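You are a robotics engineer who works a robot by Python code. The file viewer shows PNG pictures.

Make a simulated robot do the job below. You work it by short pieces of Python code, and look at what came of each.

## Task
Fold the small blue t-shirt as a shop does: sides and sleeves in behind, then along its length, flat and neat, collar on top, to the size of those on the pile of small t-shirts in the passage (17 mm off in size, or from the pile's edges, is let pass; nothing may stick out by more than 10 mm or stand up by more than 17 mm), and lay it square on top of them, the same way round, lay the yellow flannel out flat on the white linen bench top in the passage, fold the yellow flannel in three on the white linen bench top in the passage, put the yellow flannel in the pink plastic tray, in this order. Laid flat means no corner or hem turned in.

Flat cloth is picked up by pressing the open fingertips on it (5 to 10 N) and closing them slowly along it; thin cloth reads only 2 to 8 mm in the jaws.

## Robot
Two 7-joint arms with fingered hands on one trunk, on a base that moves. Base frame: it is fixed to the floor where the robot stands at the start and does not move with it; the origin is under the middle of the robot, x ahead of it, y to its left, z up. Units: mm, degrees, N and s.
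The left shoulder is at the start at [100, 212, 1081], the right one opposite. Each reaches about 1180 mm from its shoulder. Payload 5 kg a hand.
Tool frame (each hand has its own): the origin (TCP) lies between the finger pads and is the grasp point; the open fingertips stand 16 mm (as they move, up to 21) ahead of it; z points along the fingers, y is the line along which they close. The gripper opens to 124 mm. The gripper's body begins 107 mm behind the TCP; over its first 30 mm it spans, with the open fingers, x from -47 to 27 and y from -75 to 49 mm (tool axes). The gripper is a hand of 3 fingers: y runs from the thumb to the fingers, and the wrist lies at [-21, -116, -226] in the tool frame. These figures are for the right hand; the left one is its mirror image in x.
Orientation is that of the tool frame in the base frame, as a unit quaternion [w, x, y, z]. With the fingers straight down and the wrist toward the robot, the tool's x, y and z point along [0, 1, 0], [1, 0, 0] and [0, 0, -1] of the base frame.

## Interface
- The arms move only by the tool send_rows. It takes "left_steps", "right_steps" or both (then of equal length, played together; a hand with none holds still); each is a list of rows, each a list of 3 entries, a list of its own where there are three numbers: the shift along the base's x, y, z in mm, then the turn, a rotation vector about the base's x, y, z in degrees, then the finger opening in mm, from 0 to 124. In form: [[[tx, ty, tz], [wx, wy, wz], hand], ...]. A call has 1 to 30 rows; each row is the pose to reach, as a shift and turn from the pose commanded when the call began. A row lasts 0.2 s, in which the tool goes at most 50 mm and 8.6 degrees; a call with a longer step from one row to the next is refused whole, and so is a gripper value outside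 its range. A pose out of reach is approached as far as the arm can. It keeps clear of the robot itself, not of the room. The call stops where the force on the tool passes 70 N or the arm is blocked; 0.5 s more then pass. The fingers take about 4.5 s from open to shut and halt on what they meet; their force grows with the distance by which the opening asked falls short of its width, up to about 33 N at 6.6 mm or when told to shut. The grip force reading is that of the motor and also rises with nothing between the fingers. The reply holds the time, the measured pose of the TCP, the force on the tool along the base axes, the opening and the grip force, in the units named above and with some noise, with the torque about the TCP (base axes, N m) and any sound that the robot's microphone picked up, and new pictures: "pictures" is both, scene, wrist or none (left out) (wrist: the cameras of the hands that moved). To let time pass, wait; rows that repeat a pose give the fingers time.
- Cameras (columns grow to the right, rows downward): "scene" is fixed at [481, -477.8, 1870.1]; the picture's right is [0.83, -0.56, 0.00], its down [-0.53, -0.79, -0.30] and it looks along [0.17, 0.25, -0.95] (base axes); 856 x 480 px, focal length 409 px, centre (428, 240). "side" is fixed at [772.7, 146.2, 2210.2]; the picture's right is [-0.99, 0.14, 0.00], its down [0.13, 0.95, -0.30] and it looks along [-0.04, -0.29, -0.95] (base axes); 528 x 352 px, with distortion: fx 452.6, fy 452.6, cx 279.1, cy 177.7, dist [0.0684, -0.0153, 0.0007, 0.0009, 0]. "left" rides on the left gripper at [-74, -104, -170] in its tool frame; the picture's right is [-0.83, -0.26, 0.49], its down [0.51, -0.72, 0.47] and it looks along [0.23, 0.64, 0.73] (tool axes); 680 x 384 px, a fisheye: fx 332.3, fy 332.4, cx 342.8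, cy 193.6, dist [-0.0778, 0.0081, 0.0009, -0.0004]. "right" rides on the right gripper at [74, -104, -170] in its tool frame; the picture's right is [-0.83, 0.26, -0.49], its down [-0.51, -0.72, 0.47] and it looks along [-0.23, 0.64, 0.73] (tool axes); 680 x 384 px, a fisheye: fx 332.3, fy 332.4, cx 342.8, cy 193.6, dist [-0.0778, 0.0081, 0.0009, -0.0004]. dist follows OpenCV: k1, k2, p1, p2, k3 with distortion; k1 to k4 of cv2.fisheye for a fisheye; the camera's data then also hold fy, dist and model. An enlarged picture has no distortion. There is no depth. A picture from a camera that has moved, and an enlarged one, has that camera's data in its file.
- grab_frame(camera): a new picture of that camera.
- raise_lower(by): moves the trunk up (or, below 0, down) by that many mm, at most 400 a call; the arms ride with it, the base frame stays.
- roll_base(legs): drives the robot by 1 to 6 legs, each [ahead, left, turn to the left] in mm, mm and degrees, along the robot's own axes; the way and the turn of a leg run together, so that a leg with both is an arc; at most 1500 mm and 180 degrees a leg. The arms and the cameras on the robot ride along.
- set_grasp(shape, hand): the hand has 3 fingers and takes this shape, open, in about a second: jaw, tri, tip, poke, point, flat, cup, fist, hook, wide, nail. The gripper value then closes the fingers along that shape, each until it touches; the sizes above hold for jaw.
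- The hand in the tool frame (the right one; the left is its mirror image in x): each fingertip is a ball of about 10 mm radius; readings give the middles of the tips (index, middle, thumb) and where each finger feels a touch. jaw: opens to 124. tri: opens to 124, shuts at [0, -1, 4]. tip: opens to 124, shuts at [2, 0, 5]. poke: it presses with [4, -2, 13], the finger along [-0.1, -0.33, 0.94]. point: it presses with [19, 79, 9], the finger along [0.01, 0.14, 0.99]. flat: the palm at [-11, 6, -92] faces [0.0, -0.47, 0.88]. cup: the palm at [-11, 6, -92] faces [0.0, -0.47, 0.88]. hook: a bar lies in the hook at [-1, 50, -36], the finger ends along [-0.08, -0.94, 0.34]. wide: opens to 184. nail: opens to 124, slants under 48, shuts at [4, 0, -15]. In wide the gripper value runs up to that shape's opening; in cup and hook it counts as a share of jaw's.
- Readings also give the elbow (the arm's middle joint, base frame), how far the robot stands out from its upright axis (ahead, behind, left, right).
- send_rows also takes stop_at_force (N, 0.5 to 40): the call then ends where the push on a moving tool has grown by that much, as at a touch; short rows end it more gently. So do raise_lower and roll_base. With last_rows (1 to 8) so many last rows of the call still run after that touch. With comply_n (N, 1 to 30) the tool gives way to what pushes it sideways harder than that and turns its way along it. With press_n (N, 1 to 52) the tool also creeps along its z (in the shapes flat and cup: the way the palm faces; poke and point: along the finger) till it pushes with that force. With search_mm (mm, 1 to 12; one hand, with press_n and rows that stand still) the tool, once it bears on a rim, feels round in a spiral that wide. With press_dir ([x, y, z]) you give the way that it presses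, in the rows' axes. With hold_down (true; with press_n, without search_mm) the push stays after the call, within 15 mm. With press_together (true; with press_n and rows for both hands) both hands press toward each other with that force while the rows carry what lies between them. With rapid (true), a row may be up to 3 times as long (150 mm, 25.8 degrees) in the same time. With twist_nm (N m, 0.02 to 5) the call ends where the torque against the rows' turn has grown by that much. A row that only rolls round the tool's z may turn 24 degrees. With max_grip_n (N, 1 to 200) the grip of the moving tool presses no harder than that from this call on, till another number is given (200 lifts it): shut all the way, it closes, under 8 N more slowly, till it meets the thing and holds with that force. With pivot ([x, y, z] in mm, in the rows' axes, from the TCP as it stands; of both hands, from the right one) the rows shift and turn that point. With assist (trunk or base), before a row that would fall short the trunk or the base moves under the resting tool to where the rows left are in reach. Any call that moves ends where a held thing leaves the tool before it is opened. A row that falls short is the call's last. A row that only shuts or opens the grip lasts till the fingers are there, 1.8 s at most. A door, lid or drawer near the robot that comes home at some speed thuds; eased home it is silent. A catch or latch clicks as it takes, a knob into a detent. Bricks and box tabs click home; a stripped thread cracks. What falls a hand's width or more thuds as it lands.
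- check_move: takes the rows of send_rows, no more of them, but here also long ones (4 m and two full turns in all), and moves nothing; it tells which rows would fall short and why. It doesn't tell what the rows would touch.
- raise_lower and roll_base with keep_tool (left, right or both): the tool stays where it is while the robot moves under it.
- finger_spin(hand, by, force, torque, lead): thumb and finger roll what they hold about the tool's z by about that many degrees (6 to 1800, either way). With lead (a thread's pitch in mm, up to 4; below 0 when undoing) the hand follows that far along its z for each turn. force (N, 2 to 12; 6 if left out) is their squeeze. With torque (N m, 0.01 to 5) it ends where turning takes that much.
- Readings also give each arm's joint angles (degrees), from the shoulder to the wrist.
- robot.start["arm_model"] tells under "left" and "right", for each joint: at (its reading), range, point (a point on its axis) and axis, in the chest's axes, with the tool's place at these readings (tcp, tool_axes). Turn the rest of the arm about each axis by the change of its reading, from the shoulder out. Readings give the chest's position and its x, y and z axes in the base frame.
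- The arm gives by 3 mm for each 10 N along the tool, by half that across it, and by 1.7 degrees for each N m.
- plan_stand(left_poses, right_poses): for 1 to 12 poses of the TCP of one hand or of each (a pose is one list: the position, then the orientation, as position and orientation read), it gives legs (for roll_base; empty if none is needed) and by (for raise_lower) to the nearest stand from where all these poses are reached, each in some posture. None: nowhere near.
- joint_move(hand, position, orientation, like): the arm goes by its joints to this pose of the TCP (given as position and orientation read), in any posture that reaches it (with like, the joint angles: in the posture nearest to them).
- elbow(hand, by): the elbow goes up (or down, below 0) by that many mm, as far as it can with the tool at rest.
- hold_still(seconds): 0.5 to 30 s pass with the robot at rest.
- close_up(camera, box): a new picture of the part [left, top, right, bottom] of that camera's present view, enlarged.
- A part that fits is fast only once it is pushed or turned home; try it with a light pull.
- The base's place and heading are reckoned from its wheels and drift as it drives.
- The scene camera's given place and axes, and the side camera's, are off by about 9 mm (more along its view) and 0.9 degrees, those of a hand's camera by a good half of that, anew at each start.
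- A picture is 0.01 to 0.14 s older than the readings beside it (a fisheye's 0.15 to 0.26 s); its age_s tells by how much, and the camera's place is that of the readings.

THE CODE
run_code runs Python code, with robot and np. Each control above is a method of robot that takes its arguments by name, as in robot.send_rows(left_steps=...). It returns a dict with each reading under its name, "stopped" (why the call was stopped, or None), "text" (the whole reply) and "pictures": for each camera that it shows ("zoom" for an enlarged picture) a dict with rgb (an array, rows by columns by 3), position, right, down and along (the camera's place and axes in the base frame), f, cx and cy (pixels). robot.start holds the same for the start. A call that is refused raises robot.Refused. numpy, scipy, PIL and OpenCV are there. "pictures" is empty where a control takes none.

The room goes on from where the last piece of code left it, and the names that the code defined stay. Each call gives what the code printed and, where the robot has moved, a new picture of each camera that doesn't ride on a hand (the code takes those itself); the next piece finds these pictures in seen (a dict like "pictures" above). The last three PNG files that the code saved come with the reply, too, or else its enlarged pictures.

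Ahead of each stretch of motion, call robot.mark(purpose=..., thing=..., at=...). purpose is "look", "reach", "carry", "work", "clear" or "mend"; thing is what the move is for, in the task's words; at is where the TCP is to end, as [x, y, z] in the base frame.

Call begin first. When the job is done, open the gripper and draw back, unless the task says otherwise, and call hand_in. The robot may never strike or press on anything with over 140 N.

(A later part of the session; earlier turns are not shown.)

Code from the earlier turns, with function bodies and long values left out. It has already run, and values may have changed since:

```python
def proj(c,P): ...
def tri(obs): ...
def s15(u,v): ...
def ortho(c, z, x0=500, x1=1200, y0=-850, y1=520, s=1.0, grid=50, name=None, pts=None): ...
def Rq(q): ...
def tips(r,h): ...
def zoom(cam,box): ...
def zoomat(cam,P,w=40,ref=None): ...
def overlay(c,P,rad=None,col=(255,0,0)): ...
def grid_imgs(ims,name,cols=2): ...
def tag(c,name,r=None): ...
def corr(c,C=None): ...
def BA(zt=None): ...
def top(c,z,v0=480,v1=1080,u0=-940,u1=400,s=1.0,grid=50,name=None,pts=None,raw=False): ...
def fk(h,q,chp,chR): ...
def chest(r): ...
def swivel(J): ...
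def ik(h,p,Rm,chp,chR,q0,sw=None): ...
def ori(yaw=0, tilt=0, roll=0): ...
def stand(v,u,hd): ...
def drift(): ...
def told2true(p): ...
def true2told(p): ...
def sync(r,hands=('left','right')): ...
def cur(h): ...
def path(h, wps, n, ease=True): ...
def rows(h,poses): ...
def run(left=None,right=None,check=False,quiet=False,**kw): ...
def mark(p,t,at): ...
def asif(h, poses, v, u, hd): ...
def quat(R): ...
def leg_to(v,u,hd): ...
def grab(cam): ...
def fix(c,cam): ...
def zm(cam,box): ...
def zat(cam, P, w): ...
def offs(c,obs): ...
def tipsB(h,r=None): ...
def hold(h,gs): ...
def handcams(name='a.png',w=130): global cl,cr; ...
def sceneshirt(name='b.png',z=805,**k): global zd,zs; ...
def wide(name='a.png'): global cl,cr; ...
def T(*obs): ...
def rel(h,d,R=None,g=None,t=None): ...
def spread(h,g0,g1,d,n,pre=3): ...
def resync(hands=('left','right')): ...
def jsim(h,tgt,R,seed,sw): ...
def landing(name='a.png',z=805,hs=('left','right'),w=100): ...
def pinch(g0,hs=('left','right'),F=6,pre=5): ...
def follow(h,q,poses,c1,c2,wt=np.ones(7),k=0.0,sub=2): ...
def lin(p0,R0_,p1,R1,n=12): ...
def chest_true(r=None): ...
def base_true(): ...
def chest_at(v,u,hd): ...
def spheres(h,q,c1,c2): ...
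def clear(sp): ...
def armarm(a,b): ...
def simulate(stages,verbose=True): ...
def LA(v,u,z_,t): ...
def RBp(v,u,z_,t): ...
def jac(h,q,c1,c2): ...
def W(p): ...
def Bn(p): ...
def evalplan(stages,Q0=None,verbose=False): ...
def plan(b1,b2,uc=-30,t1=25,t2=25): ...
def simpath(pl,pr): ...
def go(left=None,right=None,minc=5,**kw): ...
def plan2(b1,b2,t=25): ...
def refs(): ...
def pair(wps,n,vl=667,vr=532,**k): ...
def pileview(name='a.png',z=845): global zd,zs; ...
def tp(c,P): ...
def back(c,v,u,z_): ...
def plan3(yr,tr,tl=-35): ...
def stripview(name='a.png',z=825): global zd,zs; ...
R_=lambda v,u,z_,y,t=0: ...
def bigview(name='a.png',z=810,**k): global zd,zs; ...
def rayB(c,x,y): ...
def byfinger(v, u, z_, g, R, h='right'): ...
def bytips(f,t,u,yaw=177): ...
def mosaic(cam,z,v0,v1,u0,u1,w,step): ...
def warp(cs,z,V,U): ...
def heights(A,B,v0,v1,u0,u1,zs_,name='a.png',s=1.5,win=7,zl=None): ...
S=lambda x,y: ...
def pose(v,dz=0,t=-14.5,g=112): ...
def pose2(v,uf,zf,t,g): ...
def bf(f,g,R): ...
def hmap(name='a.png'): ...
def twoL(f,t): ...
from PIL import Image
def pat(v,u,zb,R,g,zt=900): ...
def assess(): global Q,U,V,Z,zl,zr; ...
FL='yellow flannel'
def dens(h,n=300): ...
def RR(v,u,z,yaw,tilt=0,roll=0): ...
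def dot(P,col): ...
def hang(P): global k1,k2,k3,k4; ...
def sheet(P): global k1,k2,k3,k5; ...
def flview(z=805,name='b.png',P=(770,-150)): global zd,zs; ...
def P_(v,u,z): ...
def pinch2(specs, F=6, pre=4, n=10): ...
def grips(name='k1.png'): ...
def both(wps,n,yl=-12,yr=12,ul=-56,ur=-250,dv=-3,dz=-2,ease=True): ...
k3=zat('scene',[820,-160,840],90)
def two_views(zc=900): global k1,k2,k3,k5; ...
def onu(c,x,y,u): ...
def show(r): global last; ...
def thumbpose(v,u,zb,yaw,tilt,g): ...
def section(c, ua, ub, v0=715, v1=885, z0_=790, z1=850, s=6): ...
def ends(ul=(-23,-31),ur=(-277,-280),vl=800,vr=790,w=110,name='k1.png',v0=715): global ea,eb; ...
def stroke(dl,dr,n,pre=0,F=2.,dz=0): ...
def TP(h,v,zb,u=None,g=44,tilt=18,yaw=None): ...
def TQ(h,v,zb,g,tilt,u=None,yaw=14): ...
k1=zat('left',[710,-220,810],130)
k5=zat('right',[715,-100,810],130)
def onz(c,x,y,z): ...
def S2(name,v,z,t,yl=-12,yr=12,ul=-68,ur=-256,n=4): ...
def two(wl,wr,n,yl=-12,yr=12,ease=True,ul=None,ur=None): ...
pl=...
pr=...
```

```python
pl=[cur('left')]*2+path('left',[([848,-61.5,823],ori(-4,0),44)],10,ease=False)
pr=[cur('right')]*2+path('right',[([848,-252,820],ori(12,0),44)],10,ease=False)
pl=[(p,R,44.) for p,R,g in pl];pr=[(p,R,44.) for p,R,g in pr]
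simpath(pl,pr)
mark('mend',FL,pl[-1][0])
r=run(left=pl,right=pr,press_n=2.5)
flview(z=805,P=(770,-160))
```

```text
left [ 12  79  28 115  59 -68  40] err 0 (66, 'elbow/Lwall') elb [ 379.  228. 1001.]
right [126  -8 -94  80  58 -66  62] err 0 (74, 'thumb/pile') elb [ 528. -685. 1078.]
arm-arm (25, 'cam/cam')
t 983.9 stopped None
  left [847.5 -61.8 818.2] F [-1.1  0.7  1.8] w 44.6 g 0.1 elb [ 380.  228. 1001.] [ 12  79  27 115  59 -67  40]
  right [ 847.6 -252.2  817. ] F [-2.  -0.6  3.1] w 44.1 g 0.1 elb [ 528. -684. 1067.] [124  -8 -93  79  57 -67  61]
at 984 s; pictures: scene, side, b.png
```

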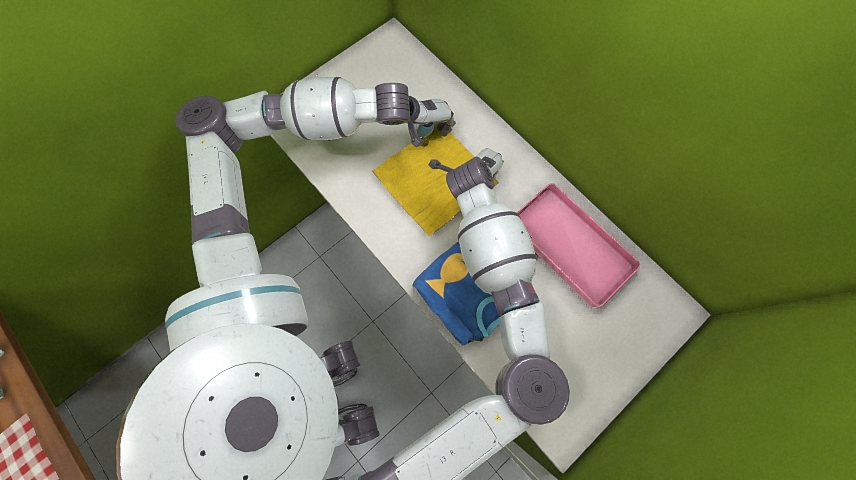

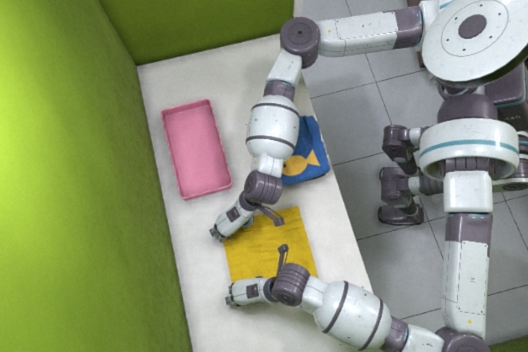

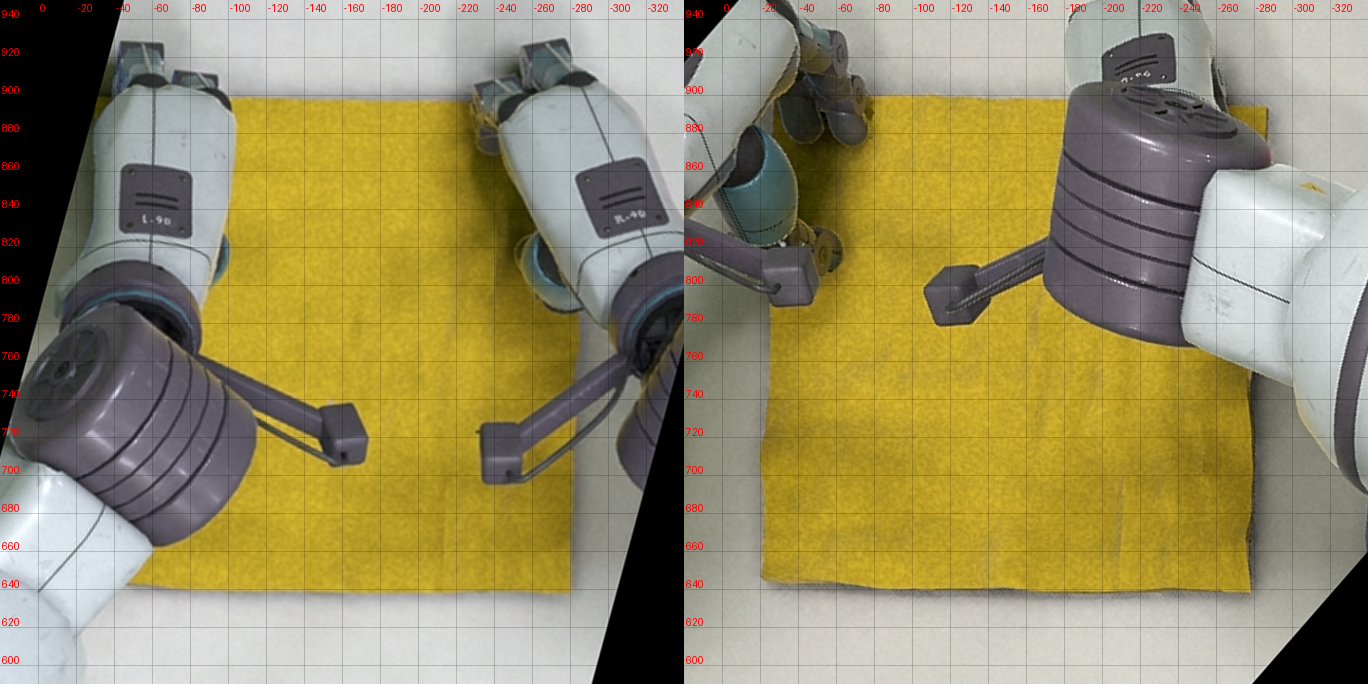

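```python
pl=path('left',[([842,-61,836],ori(-4,0),46,1),([750,-54,838],ori(-1,1),46,2.6),([720,-51,827],ori(0,1.5),46,3.6)],8)
pr=path('right',[([842,-252,834],ori(11,0),46,1),([748,-252,836],ori(3,1),46,2.6),([716,-252,824],ori(0,1.5),46,3.6)],8)
mark('reach',FL,pl[-1][0])
r=go(left=pl,right=pr)
print(tipsB('left').round(1),tipsB('right').round(1))
k1=zat('left',[700,-220,805],150);k5=zat('right',[700,-100,805],150)
grid_imgs([k1['rgb'],k5['rgb']],'k1.png')
flview(z=805,P=(770,-160))
```

```text
sim left [  5  59  45 133  51 -84  38] err 0 (67, 'elbow/Lwall')
sim right [126  -5 -94 102  50 -84  89] err 0 (80, 'knuck/bench')
sim arm-arm (5, 'cam/cam')
t 986.0 stopped None
  left [720.1 -50.3 825.8] F [-0.2  0.8 -0.5] w 46.2 g 0.1 elb [270. 216. 876.] [  4  58  45 133  51 -84  38]
  right [ 715.8 -251.2  821.2] F [-0.5 -0.3 -1.9] w 45.6 g 0.0 elb [ 521. -710. 1053.] [123  -5 -92 102  48 -86  87]
[[754.1 -59.5 821.6]
 [753.5 -36.1 821.3]
 [686.2 -50.7 820.3]] [[ 749.1 -243.2  817.3]
 [ 748.8 -267.4  817.4]
 [ 681.8 -250.6  816.2]]
at 986 s; pictures: scene, side, k1.png, b.png
```

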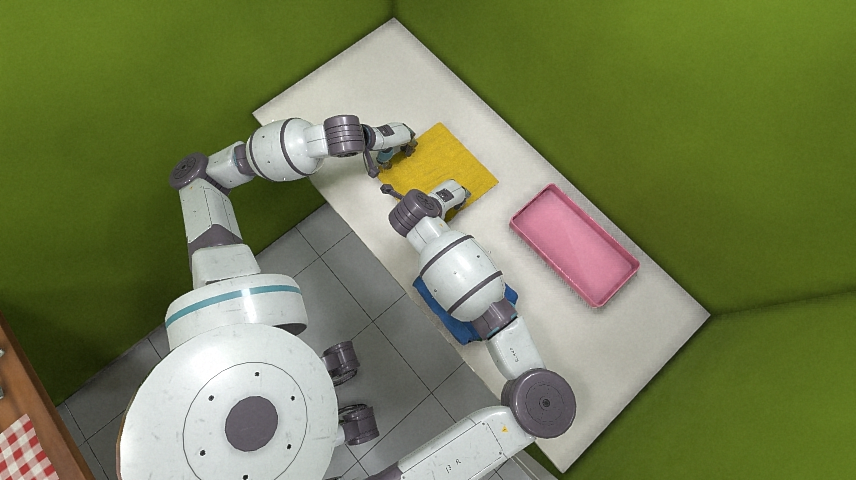

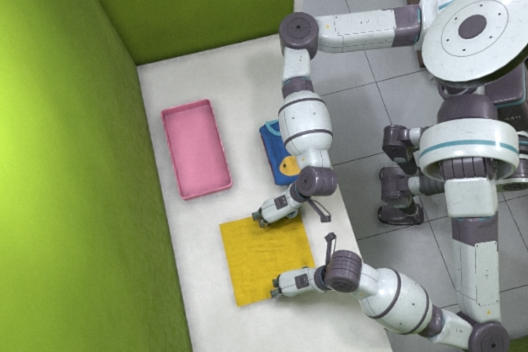

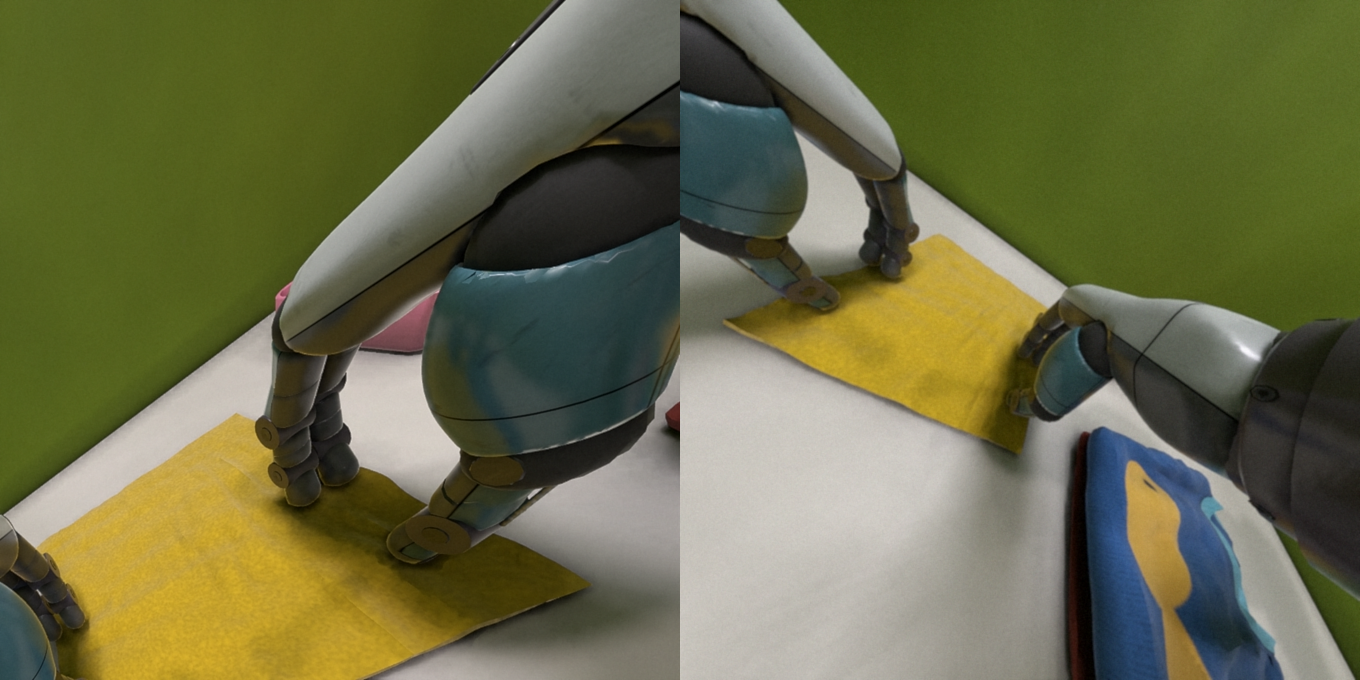

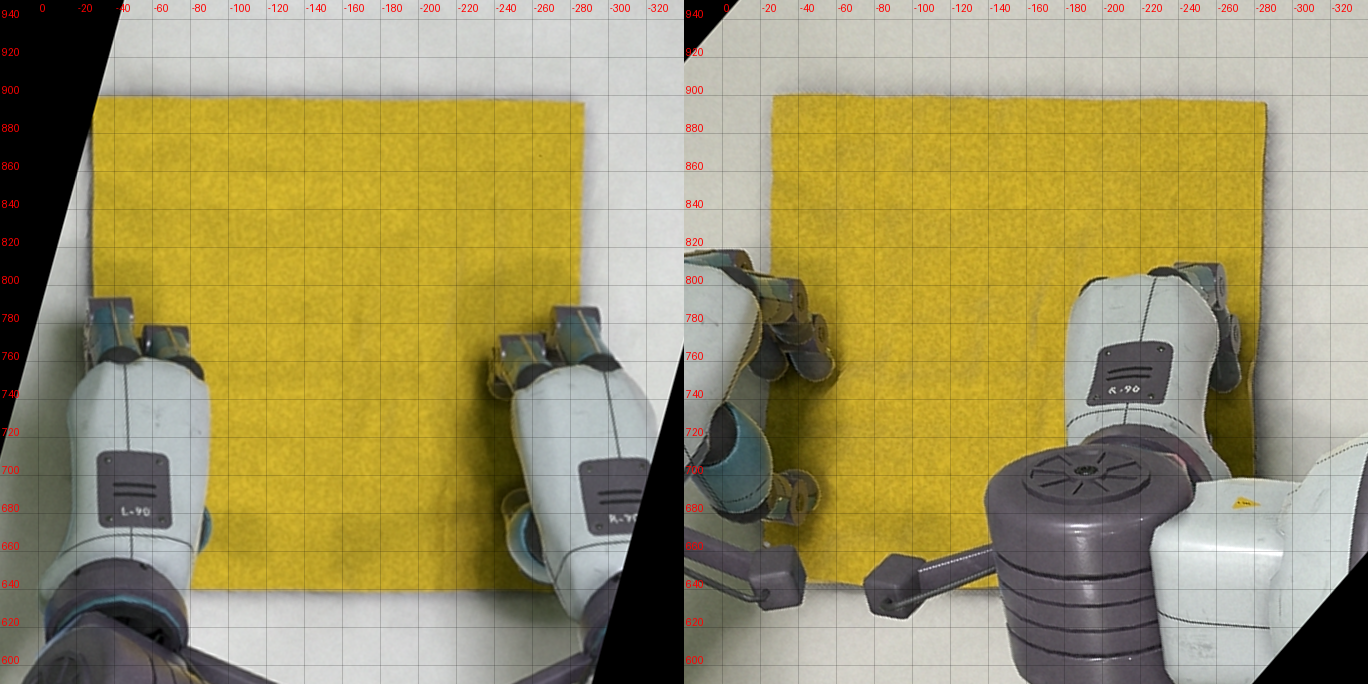

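```python
mark('work',FL,[720,-52.5,818])
r=pinch2({'left':(np.array([720,-52.5,824.]),ori(0,1.5),46.,np.zeros(3)),'right':(np.array([716.5,-252,820.5]),ori(0,1.5),46.,np.zeros(3))},F=8,pre=4,n=10)
print(tipsB('left').round(),tipsB('right').round())
k1=zat('left',[705,-235,810],100);k5=zat('right',[705,-70,810],100)
grid_imgs([k1['rgb'],k5['rgb']],'k1.png')
flview(z=805,P=(770,-160))
```

```text
t 992.1 stopped None
  left [720.4 -52.8 816. ] F [ 0.8 -0.1  8.1] w 6.1 g 33.5 elb [268. 215. 873.] [  4  58  44 133  50 -83  38]
  right [ 717.1 -251.9  814.7] F [0.1 2.2 9.8] w 6.1 g 32.4 elb [ 521. -711. 1046.] [122  -4 -92 102  47 -86  87]
[[734. -64. 812.]
 [732. -38. 813.]
 [713. -55. 814.]] [[ 730. -242.  811.]
 [ 728. -267.  811.]
 [ 712. -251.  813.]]
at 992 s; pictures: scene, side, k1.png, b.png
```

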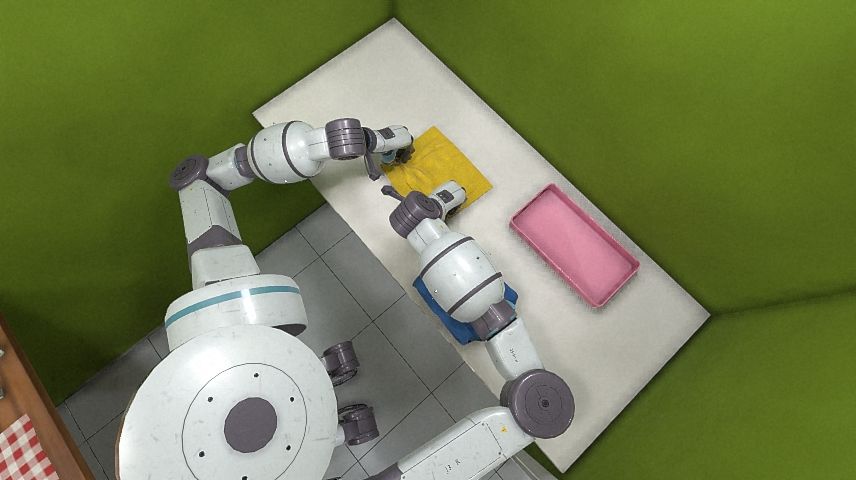

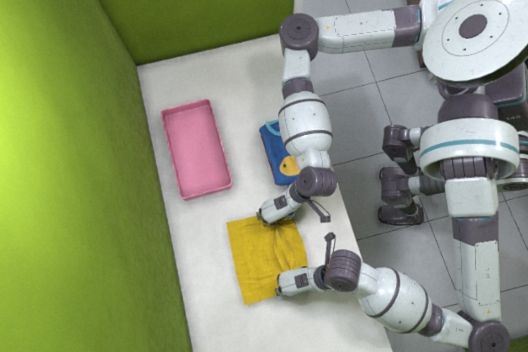

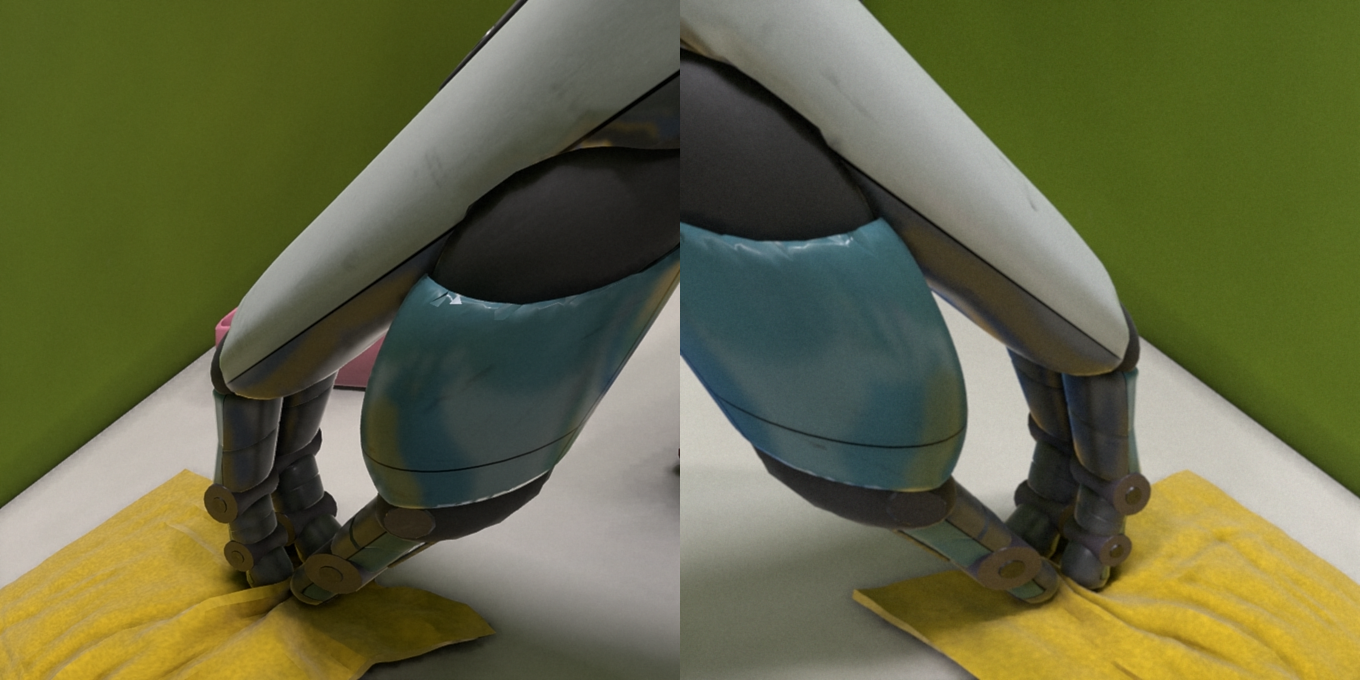

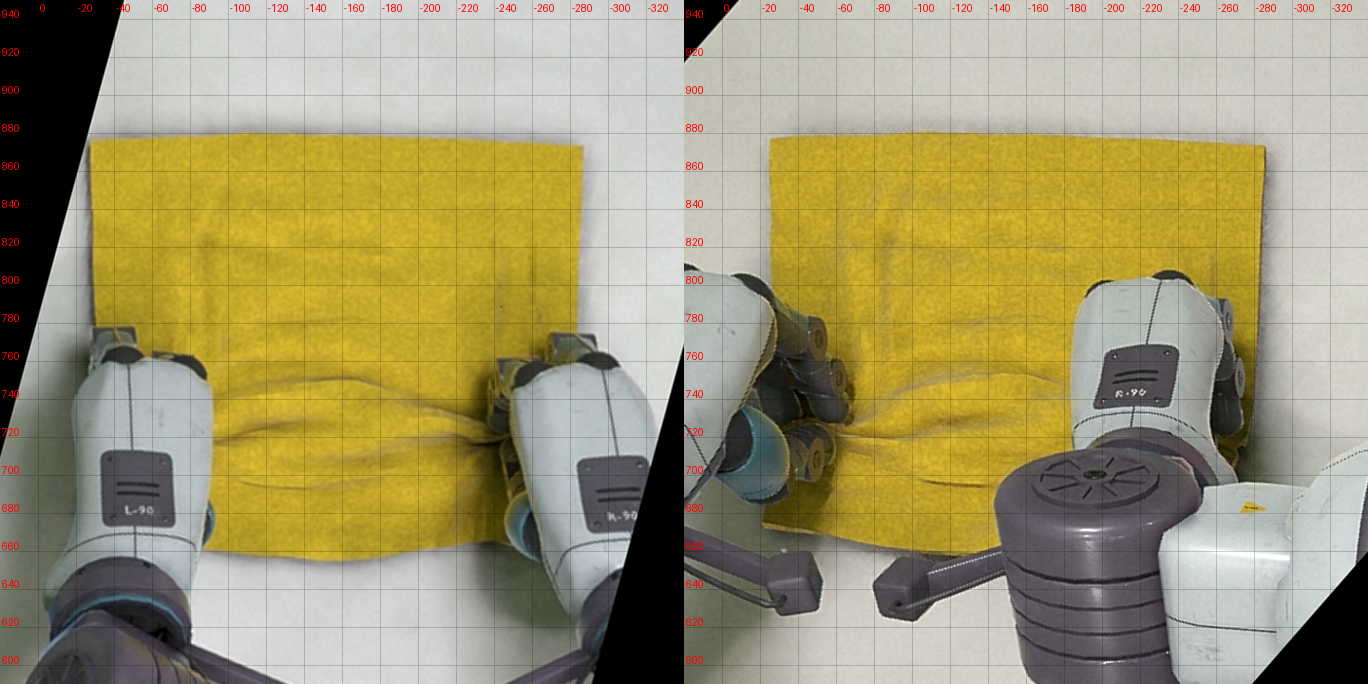

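```python
UL,UR=-52.5,-252.5
pl,pr=two([(722,850,1,0,1),(726,905,0,0,2)],[(719,849,1,0,1),(724,905,0,0,2)],7,yl=-4,yr=4)
mark('work',FL,[735,UL,985])
r=go(left=pl,right=pr)
two_views(860)
grips('k4.png')
grid_imgs([k1['rgb'],k5['rgb']],'k1.png');Image.fromarray(k3['rgb']).save('k3.png')
```

```text
sim left [  8  65  51 131  62 -89  35] err 0 (66, 'barrel/bench')
sim right [127  -4 -85 100  56 -87  79] err 0 (76, 'knuck/bench')
sim arm-arm (7, 'cam/cam')
t 994.0 stopped None
  left [726.  -53.1 900.7] F [-0.5 -1.5 -0.6] w 4.6 g 33.2 elb [314. 225. 916.] [  8  65  50 131  62 -90  35]
  right [ 723.7 -253.   899.9] F [-0.4  1.6 -1.7] w 5.7 g 33.3 elb [ 522. -714. 1095.] [128  -4 -86 100  56 -87  79]
at 994 s; pictures: scene, side, k4.png, k1.png, k3.png
```

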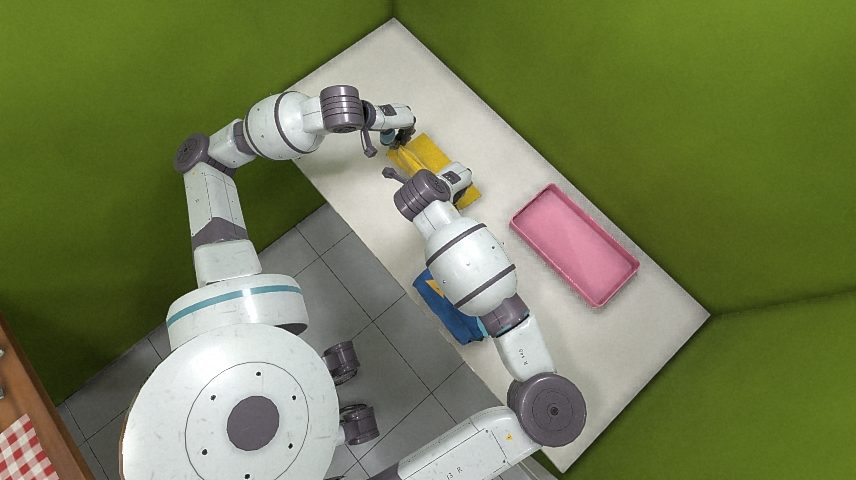

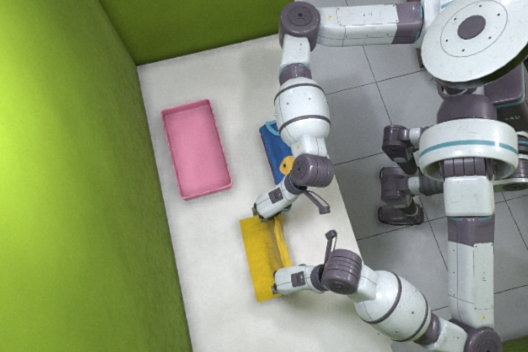

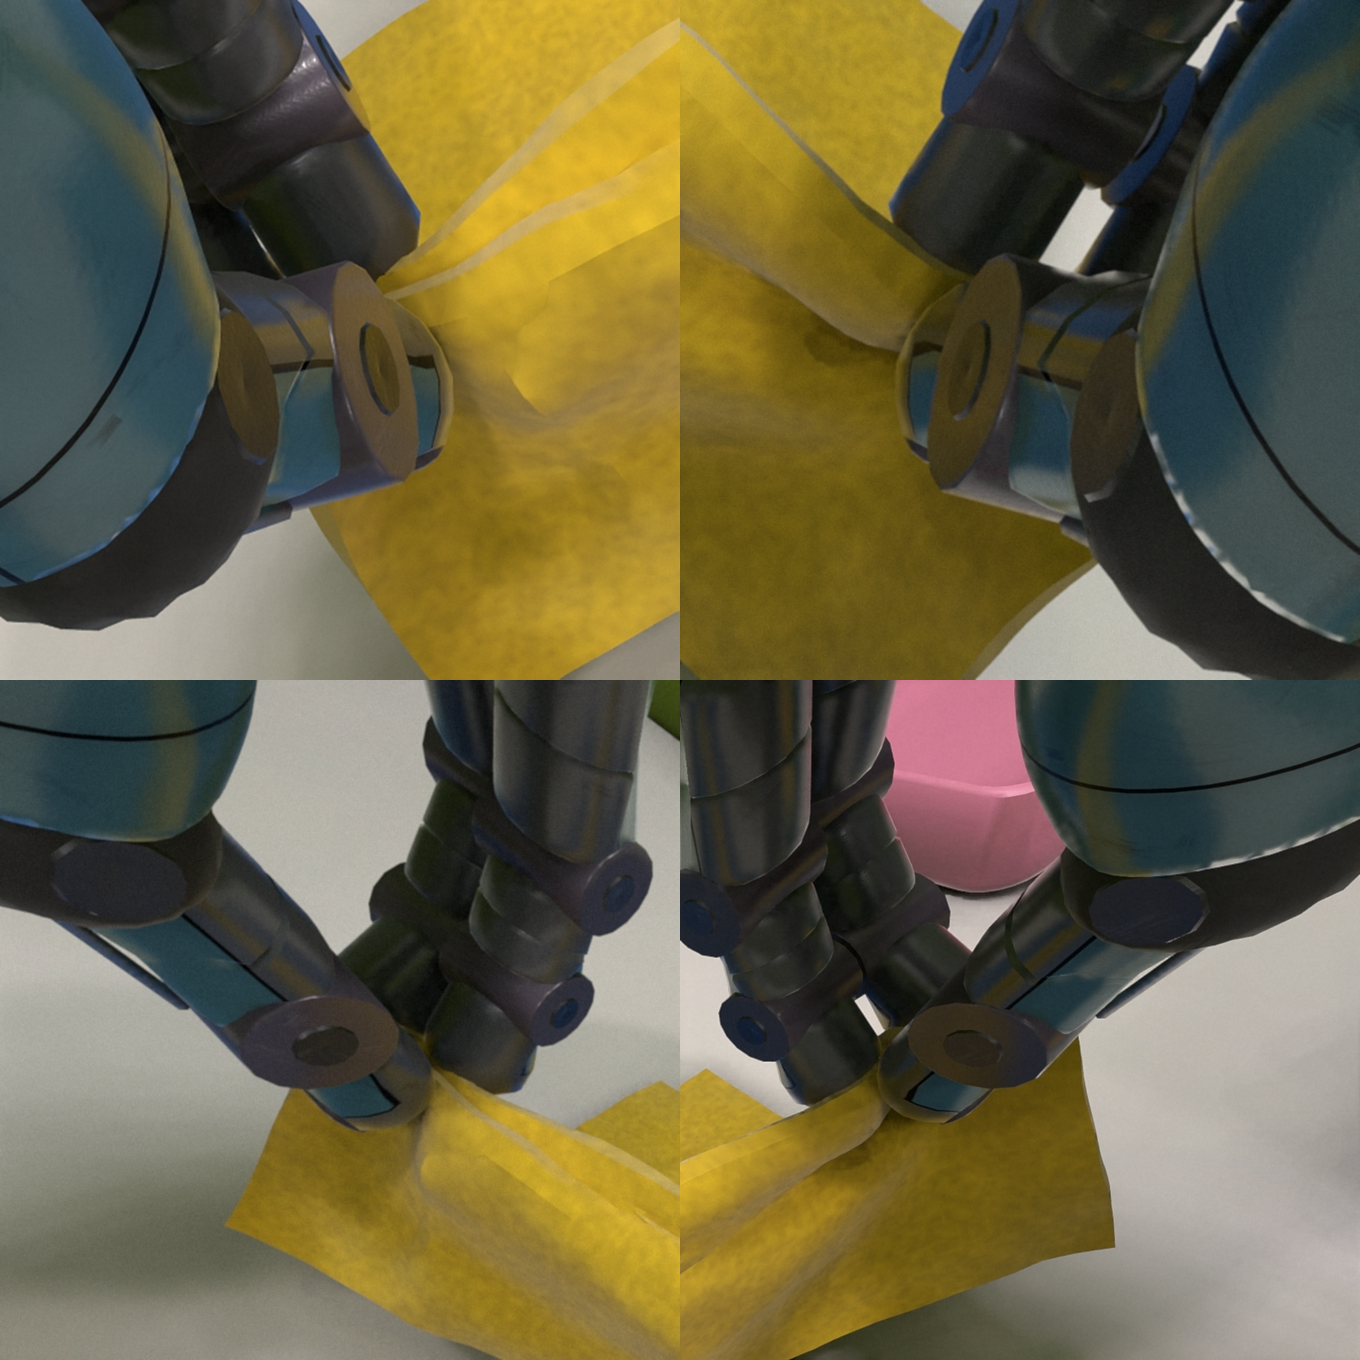

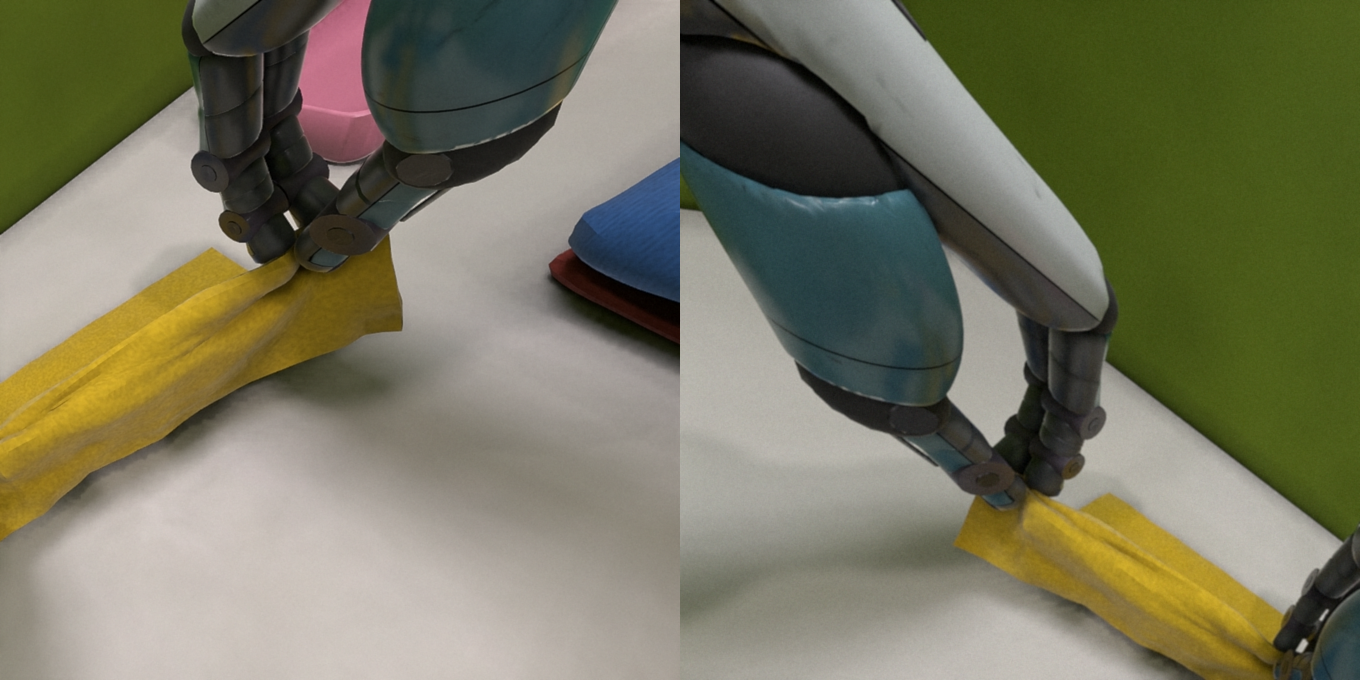

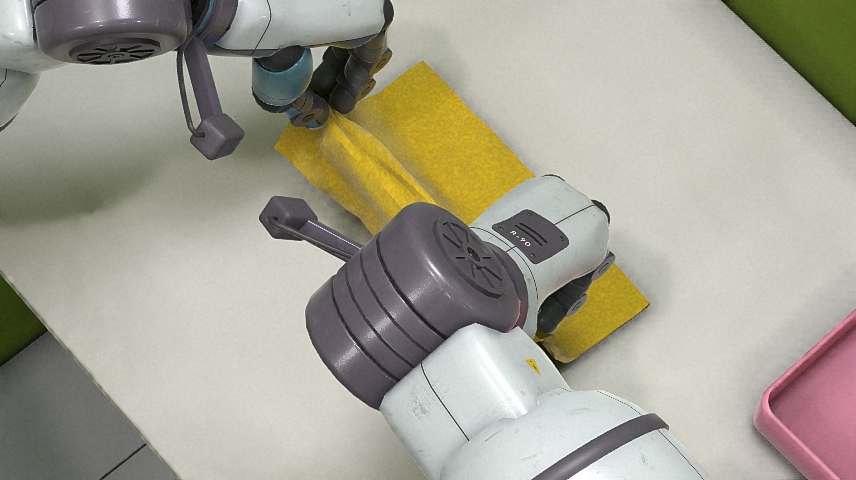

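```python
def corners(zf=845):
    global ca,cb,cc_,cd
    v=cur('left')[0][0]
    ca=zat('left',[v-20,-40,zf],60); cb=zat('right',[v-20,-40,zf],45); cc_=zat('left',[v-20,-265,zf],45); cd=zat('right',[v-20,-265,zf],60)
    grid_imgs([ca['rgb'],cb['rgb'],cc_['rgb'],cd['rgb']],'k1.png')
corners()
print('flapL',T((k5,274,545),(k3,274,148)))
flview(z=805,P=(750,-160))
```

```text
flapL (array([693.7, -28.9, 849.4]), [0.8, 0.8])
at 994 s; pictures: k1.png, b.png
```

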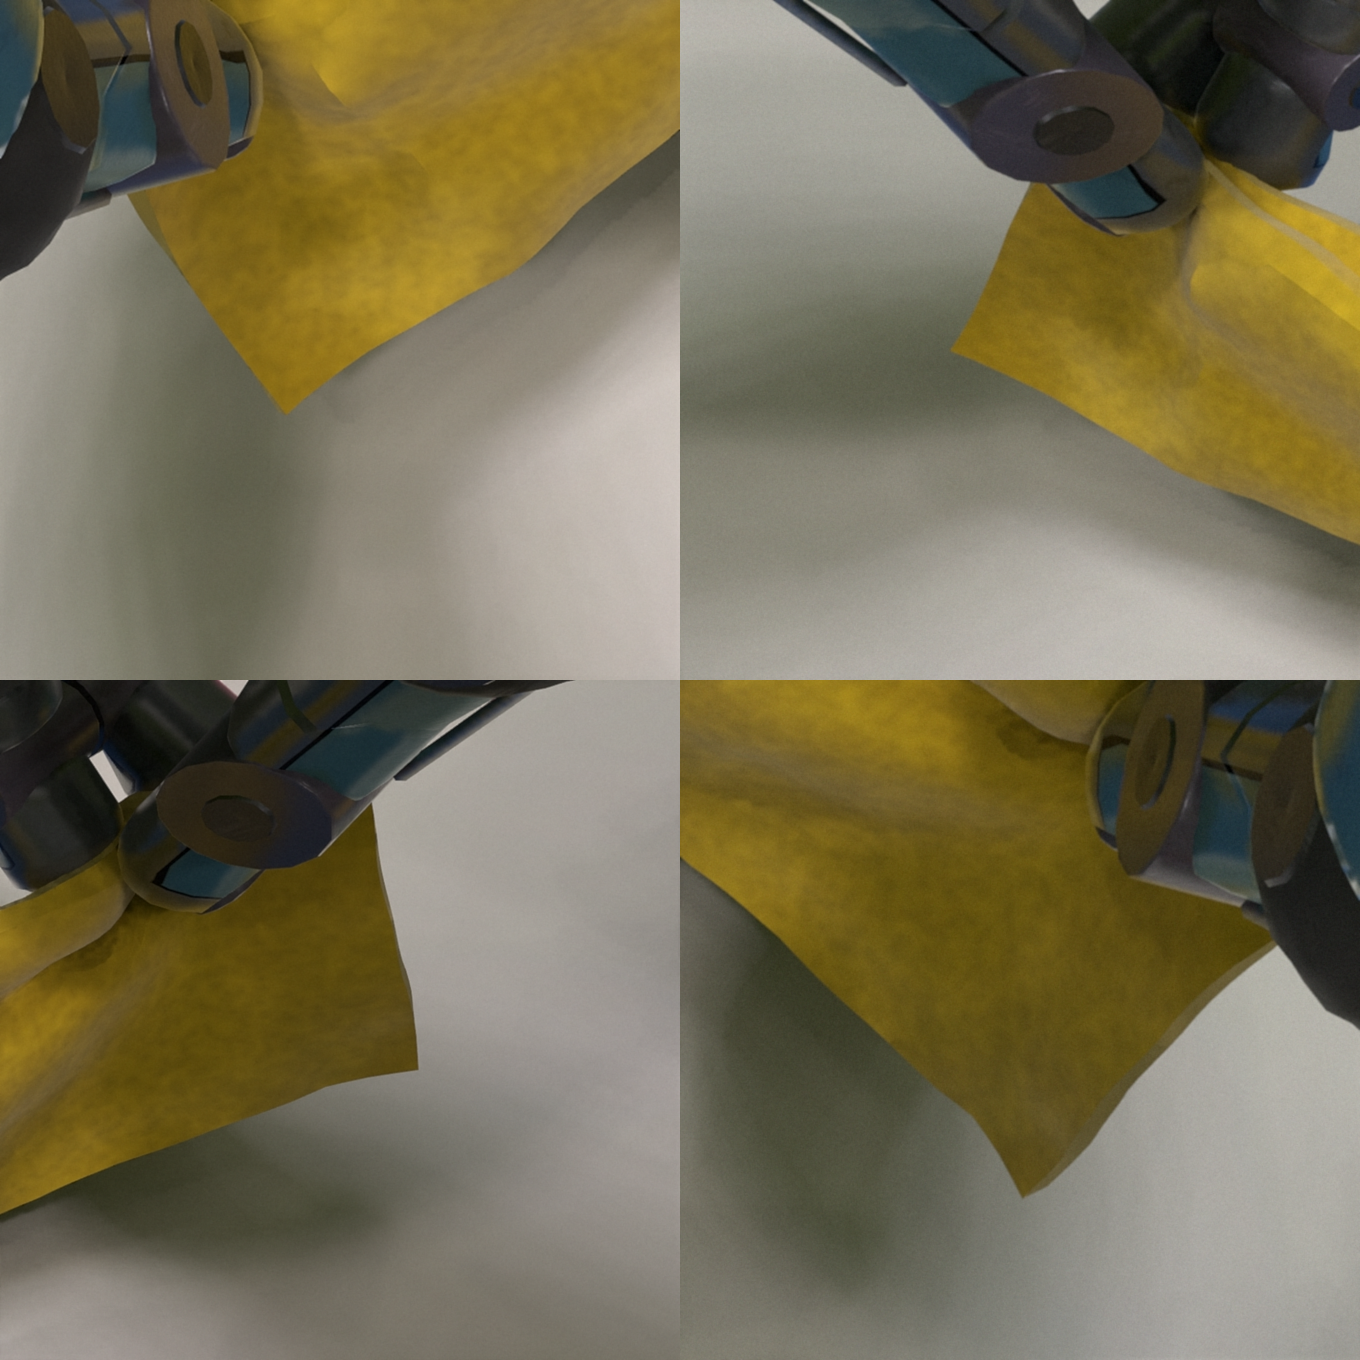

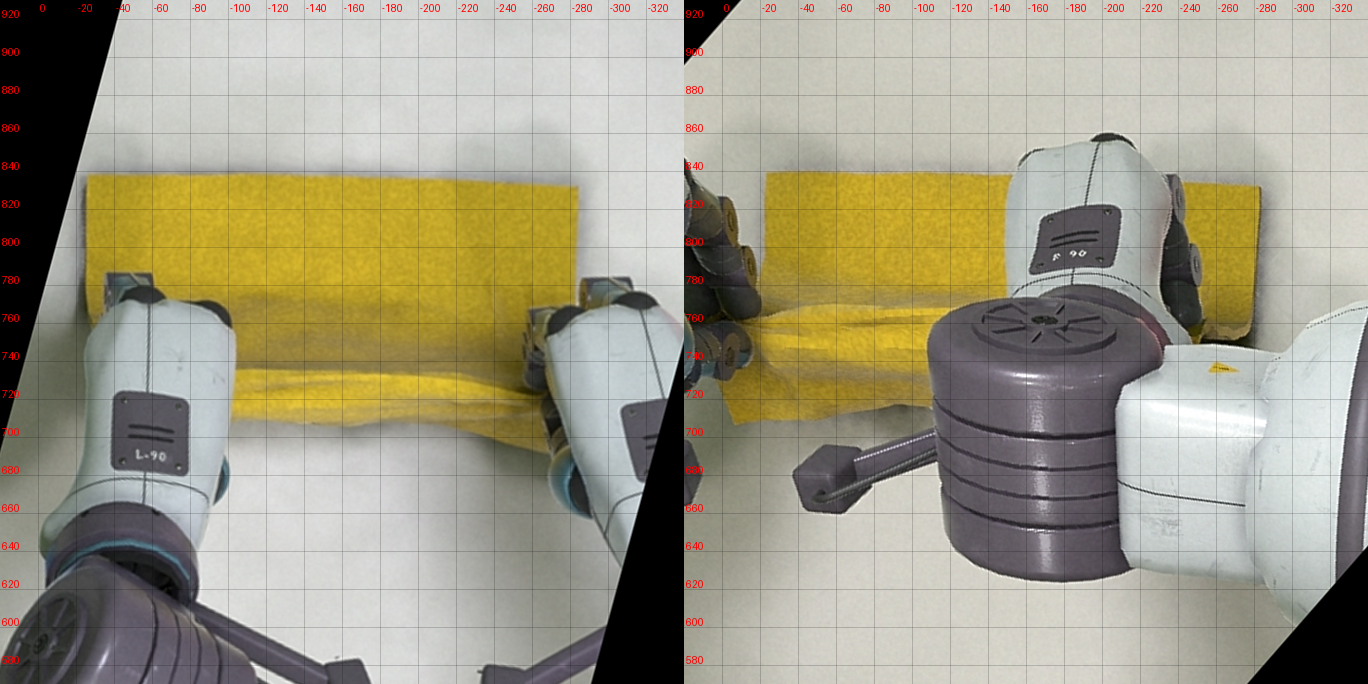

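```python
print(T((ca,287,413),(cb,271,351)),T((cc_,418,390),(cd,343,516)))
UL,UR=-52.5,-252.5
wl=[(728,955,0,0,1.2),(732,990,0,0,2.4),(755,984,0,0,3.4),(795,964,0,0,4.6),(828,930,2,0,5.8),(840,893,6,0,7)]
wr=[(v,z-(3 if z>950 else 1),t,g,tt) for v,z,t,g,tt in wl]
pl,pr=two(wl,wr,17,yl=-5,yr=5)
mark('work',FL,pl[-1][0])
r=go(left=pl,right=pr)
two_views(850)
flview(z=805,P=(810,-160))
grid_imgs([k1['rgb'],k5['rgb']],'k1.png')
```

```text
(array([689.7, -36.4, 862. ]), [1.7, 1.7]) (array([ 685.7, -275.2,  842.5]), [1.9, 1.9])
sim left [  9  75  41 119  59 -71  36] err 0 (63, 'elbow/Lwall')
sim right [126  -7 -87  86  50 -76  70] err 0 (126, 'elbow/Rwall')
sim arm-arm (20, 'cam/cam')
t 998.3 stopped None
  left [840.9 -52.1 892.2] F [-0.  -0.9 -0.6] w 4.4 g 33.1 elb [361. 232. 986.] [  8  76  41 118  60 -71  36]
  right [ 840.4 -252.2  891.4] F [-0.3  1.4 -1.7] w 5.7 g 32.5 elb [ 525. -688. 1124.] [132  -7 -93  85  55 -72  74]
at 998 s; pictures: scene, side, k3.png, b.png, k1.png
```

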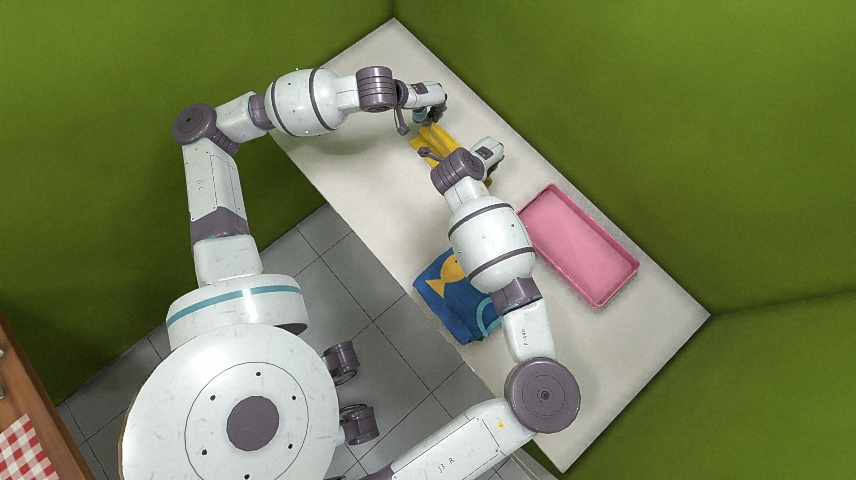

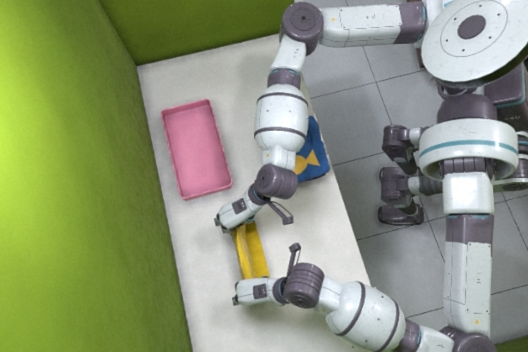

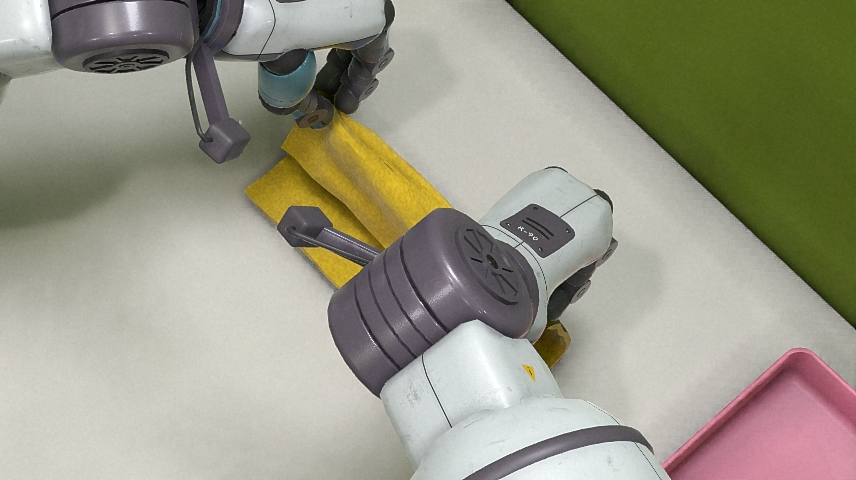

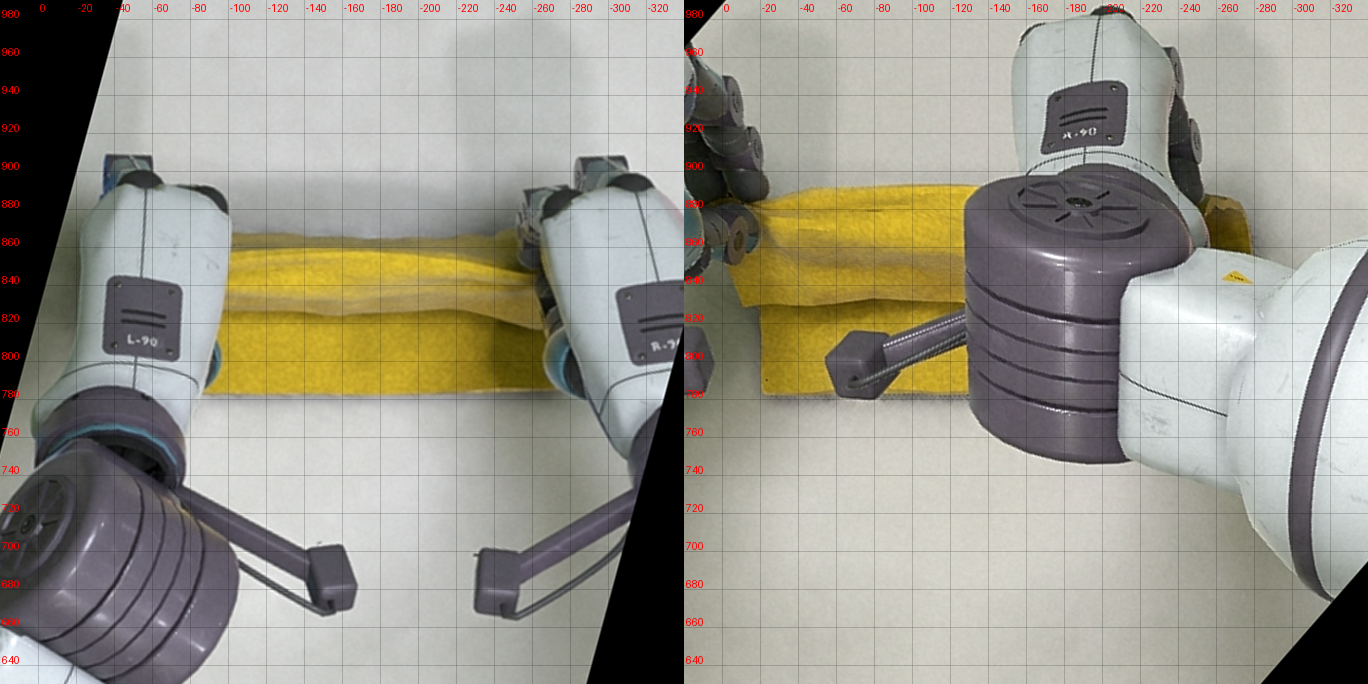

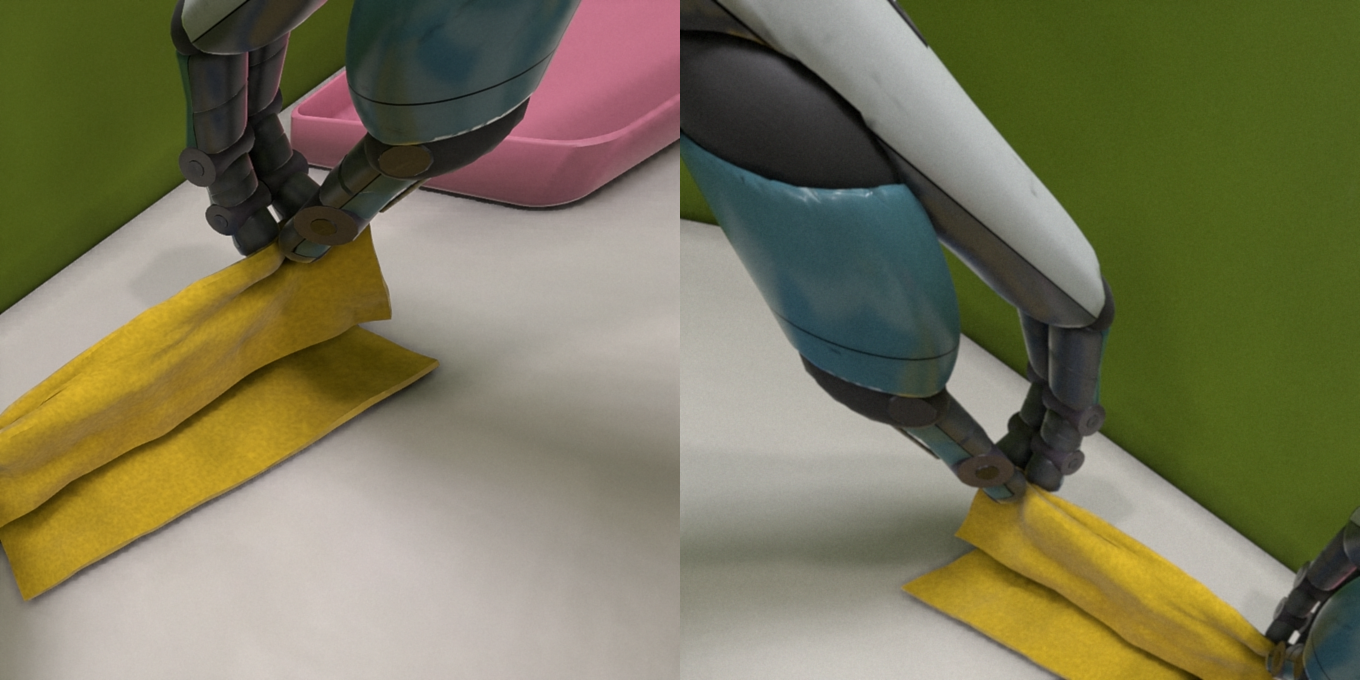

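```python
wl=[(856,884,20,0,1),(860,870,32,0,2),(840,856,33,0,3.1)]
wr=[(858,886,20,0,1),(862,873,32,0,2),(842,858,33,0,3.1)]
pl,pr=two(wl,wr,10,yl=-6,yr=6)
mark('work',FL,pl[-1][0])
r=go(left=pl,right=pr)
k1=zat('left',[820,-190,825],130);k5=zat('right',[820,-110,825],130)
grid_imgs([k1['rgb'],k5['rgb']],'k1.png')
c=zat('scene',[840,-275,825],32);Image.fromarray(c['rgb']).save('k3.png')
flview(z=810,P=(820,-160))
```

```text
sim left [  6  55  39 127  30 -49  37] err 0 (20, 'barrel/bench')
sim right [ 127   -4 -102   98   16  -72   97] err 0 (78, 'thumb/bench')
sim arm-arm (28, 'cam/cam')
t 1000.7 stopped None
  left [840.  -52.4 856. ] F [ 0.7 -2.1 -1.1] w 4.0 g 33.1 elb [260. 202. 847.] [  6  55  39 127  32 -49  36]
  right [ 841.7 -252.6  858.3] F [-0.4  1.8 -2. ] w 4.9 g 33.2 elb [ 510. -723.  984.] [114  -3 -91  98  10 -75  82]
at 1001 s; pictures: scene, side, k1.png, k3.png, b.png
```

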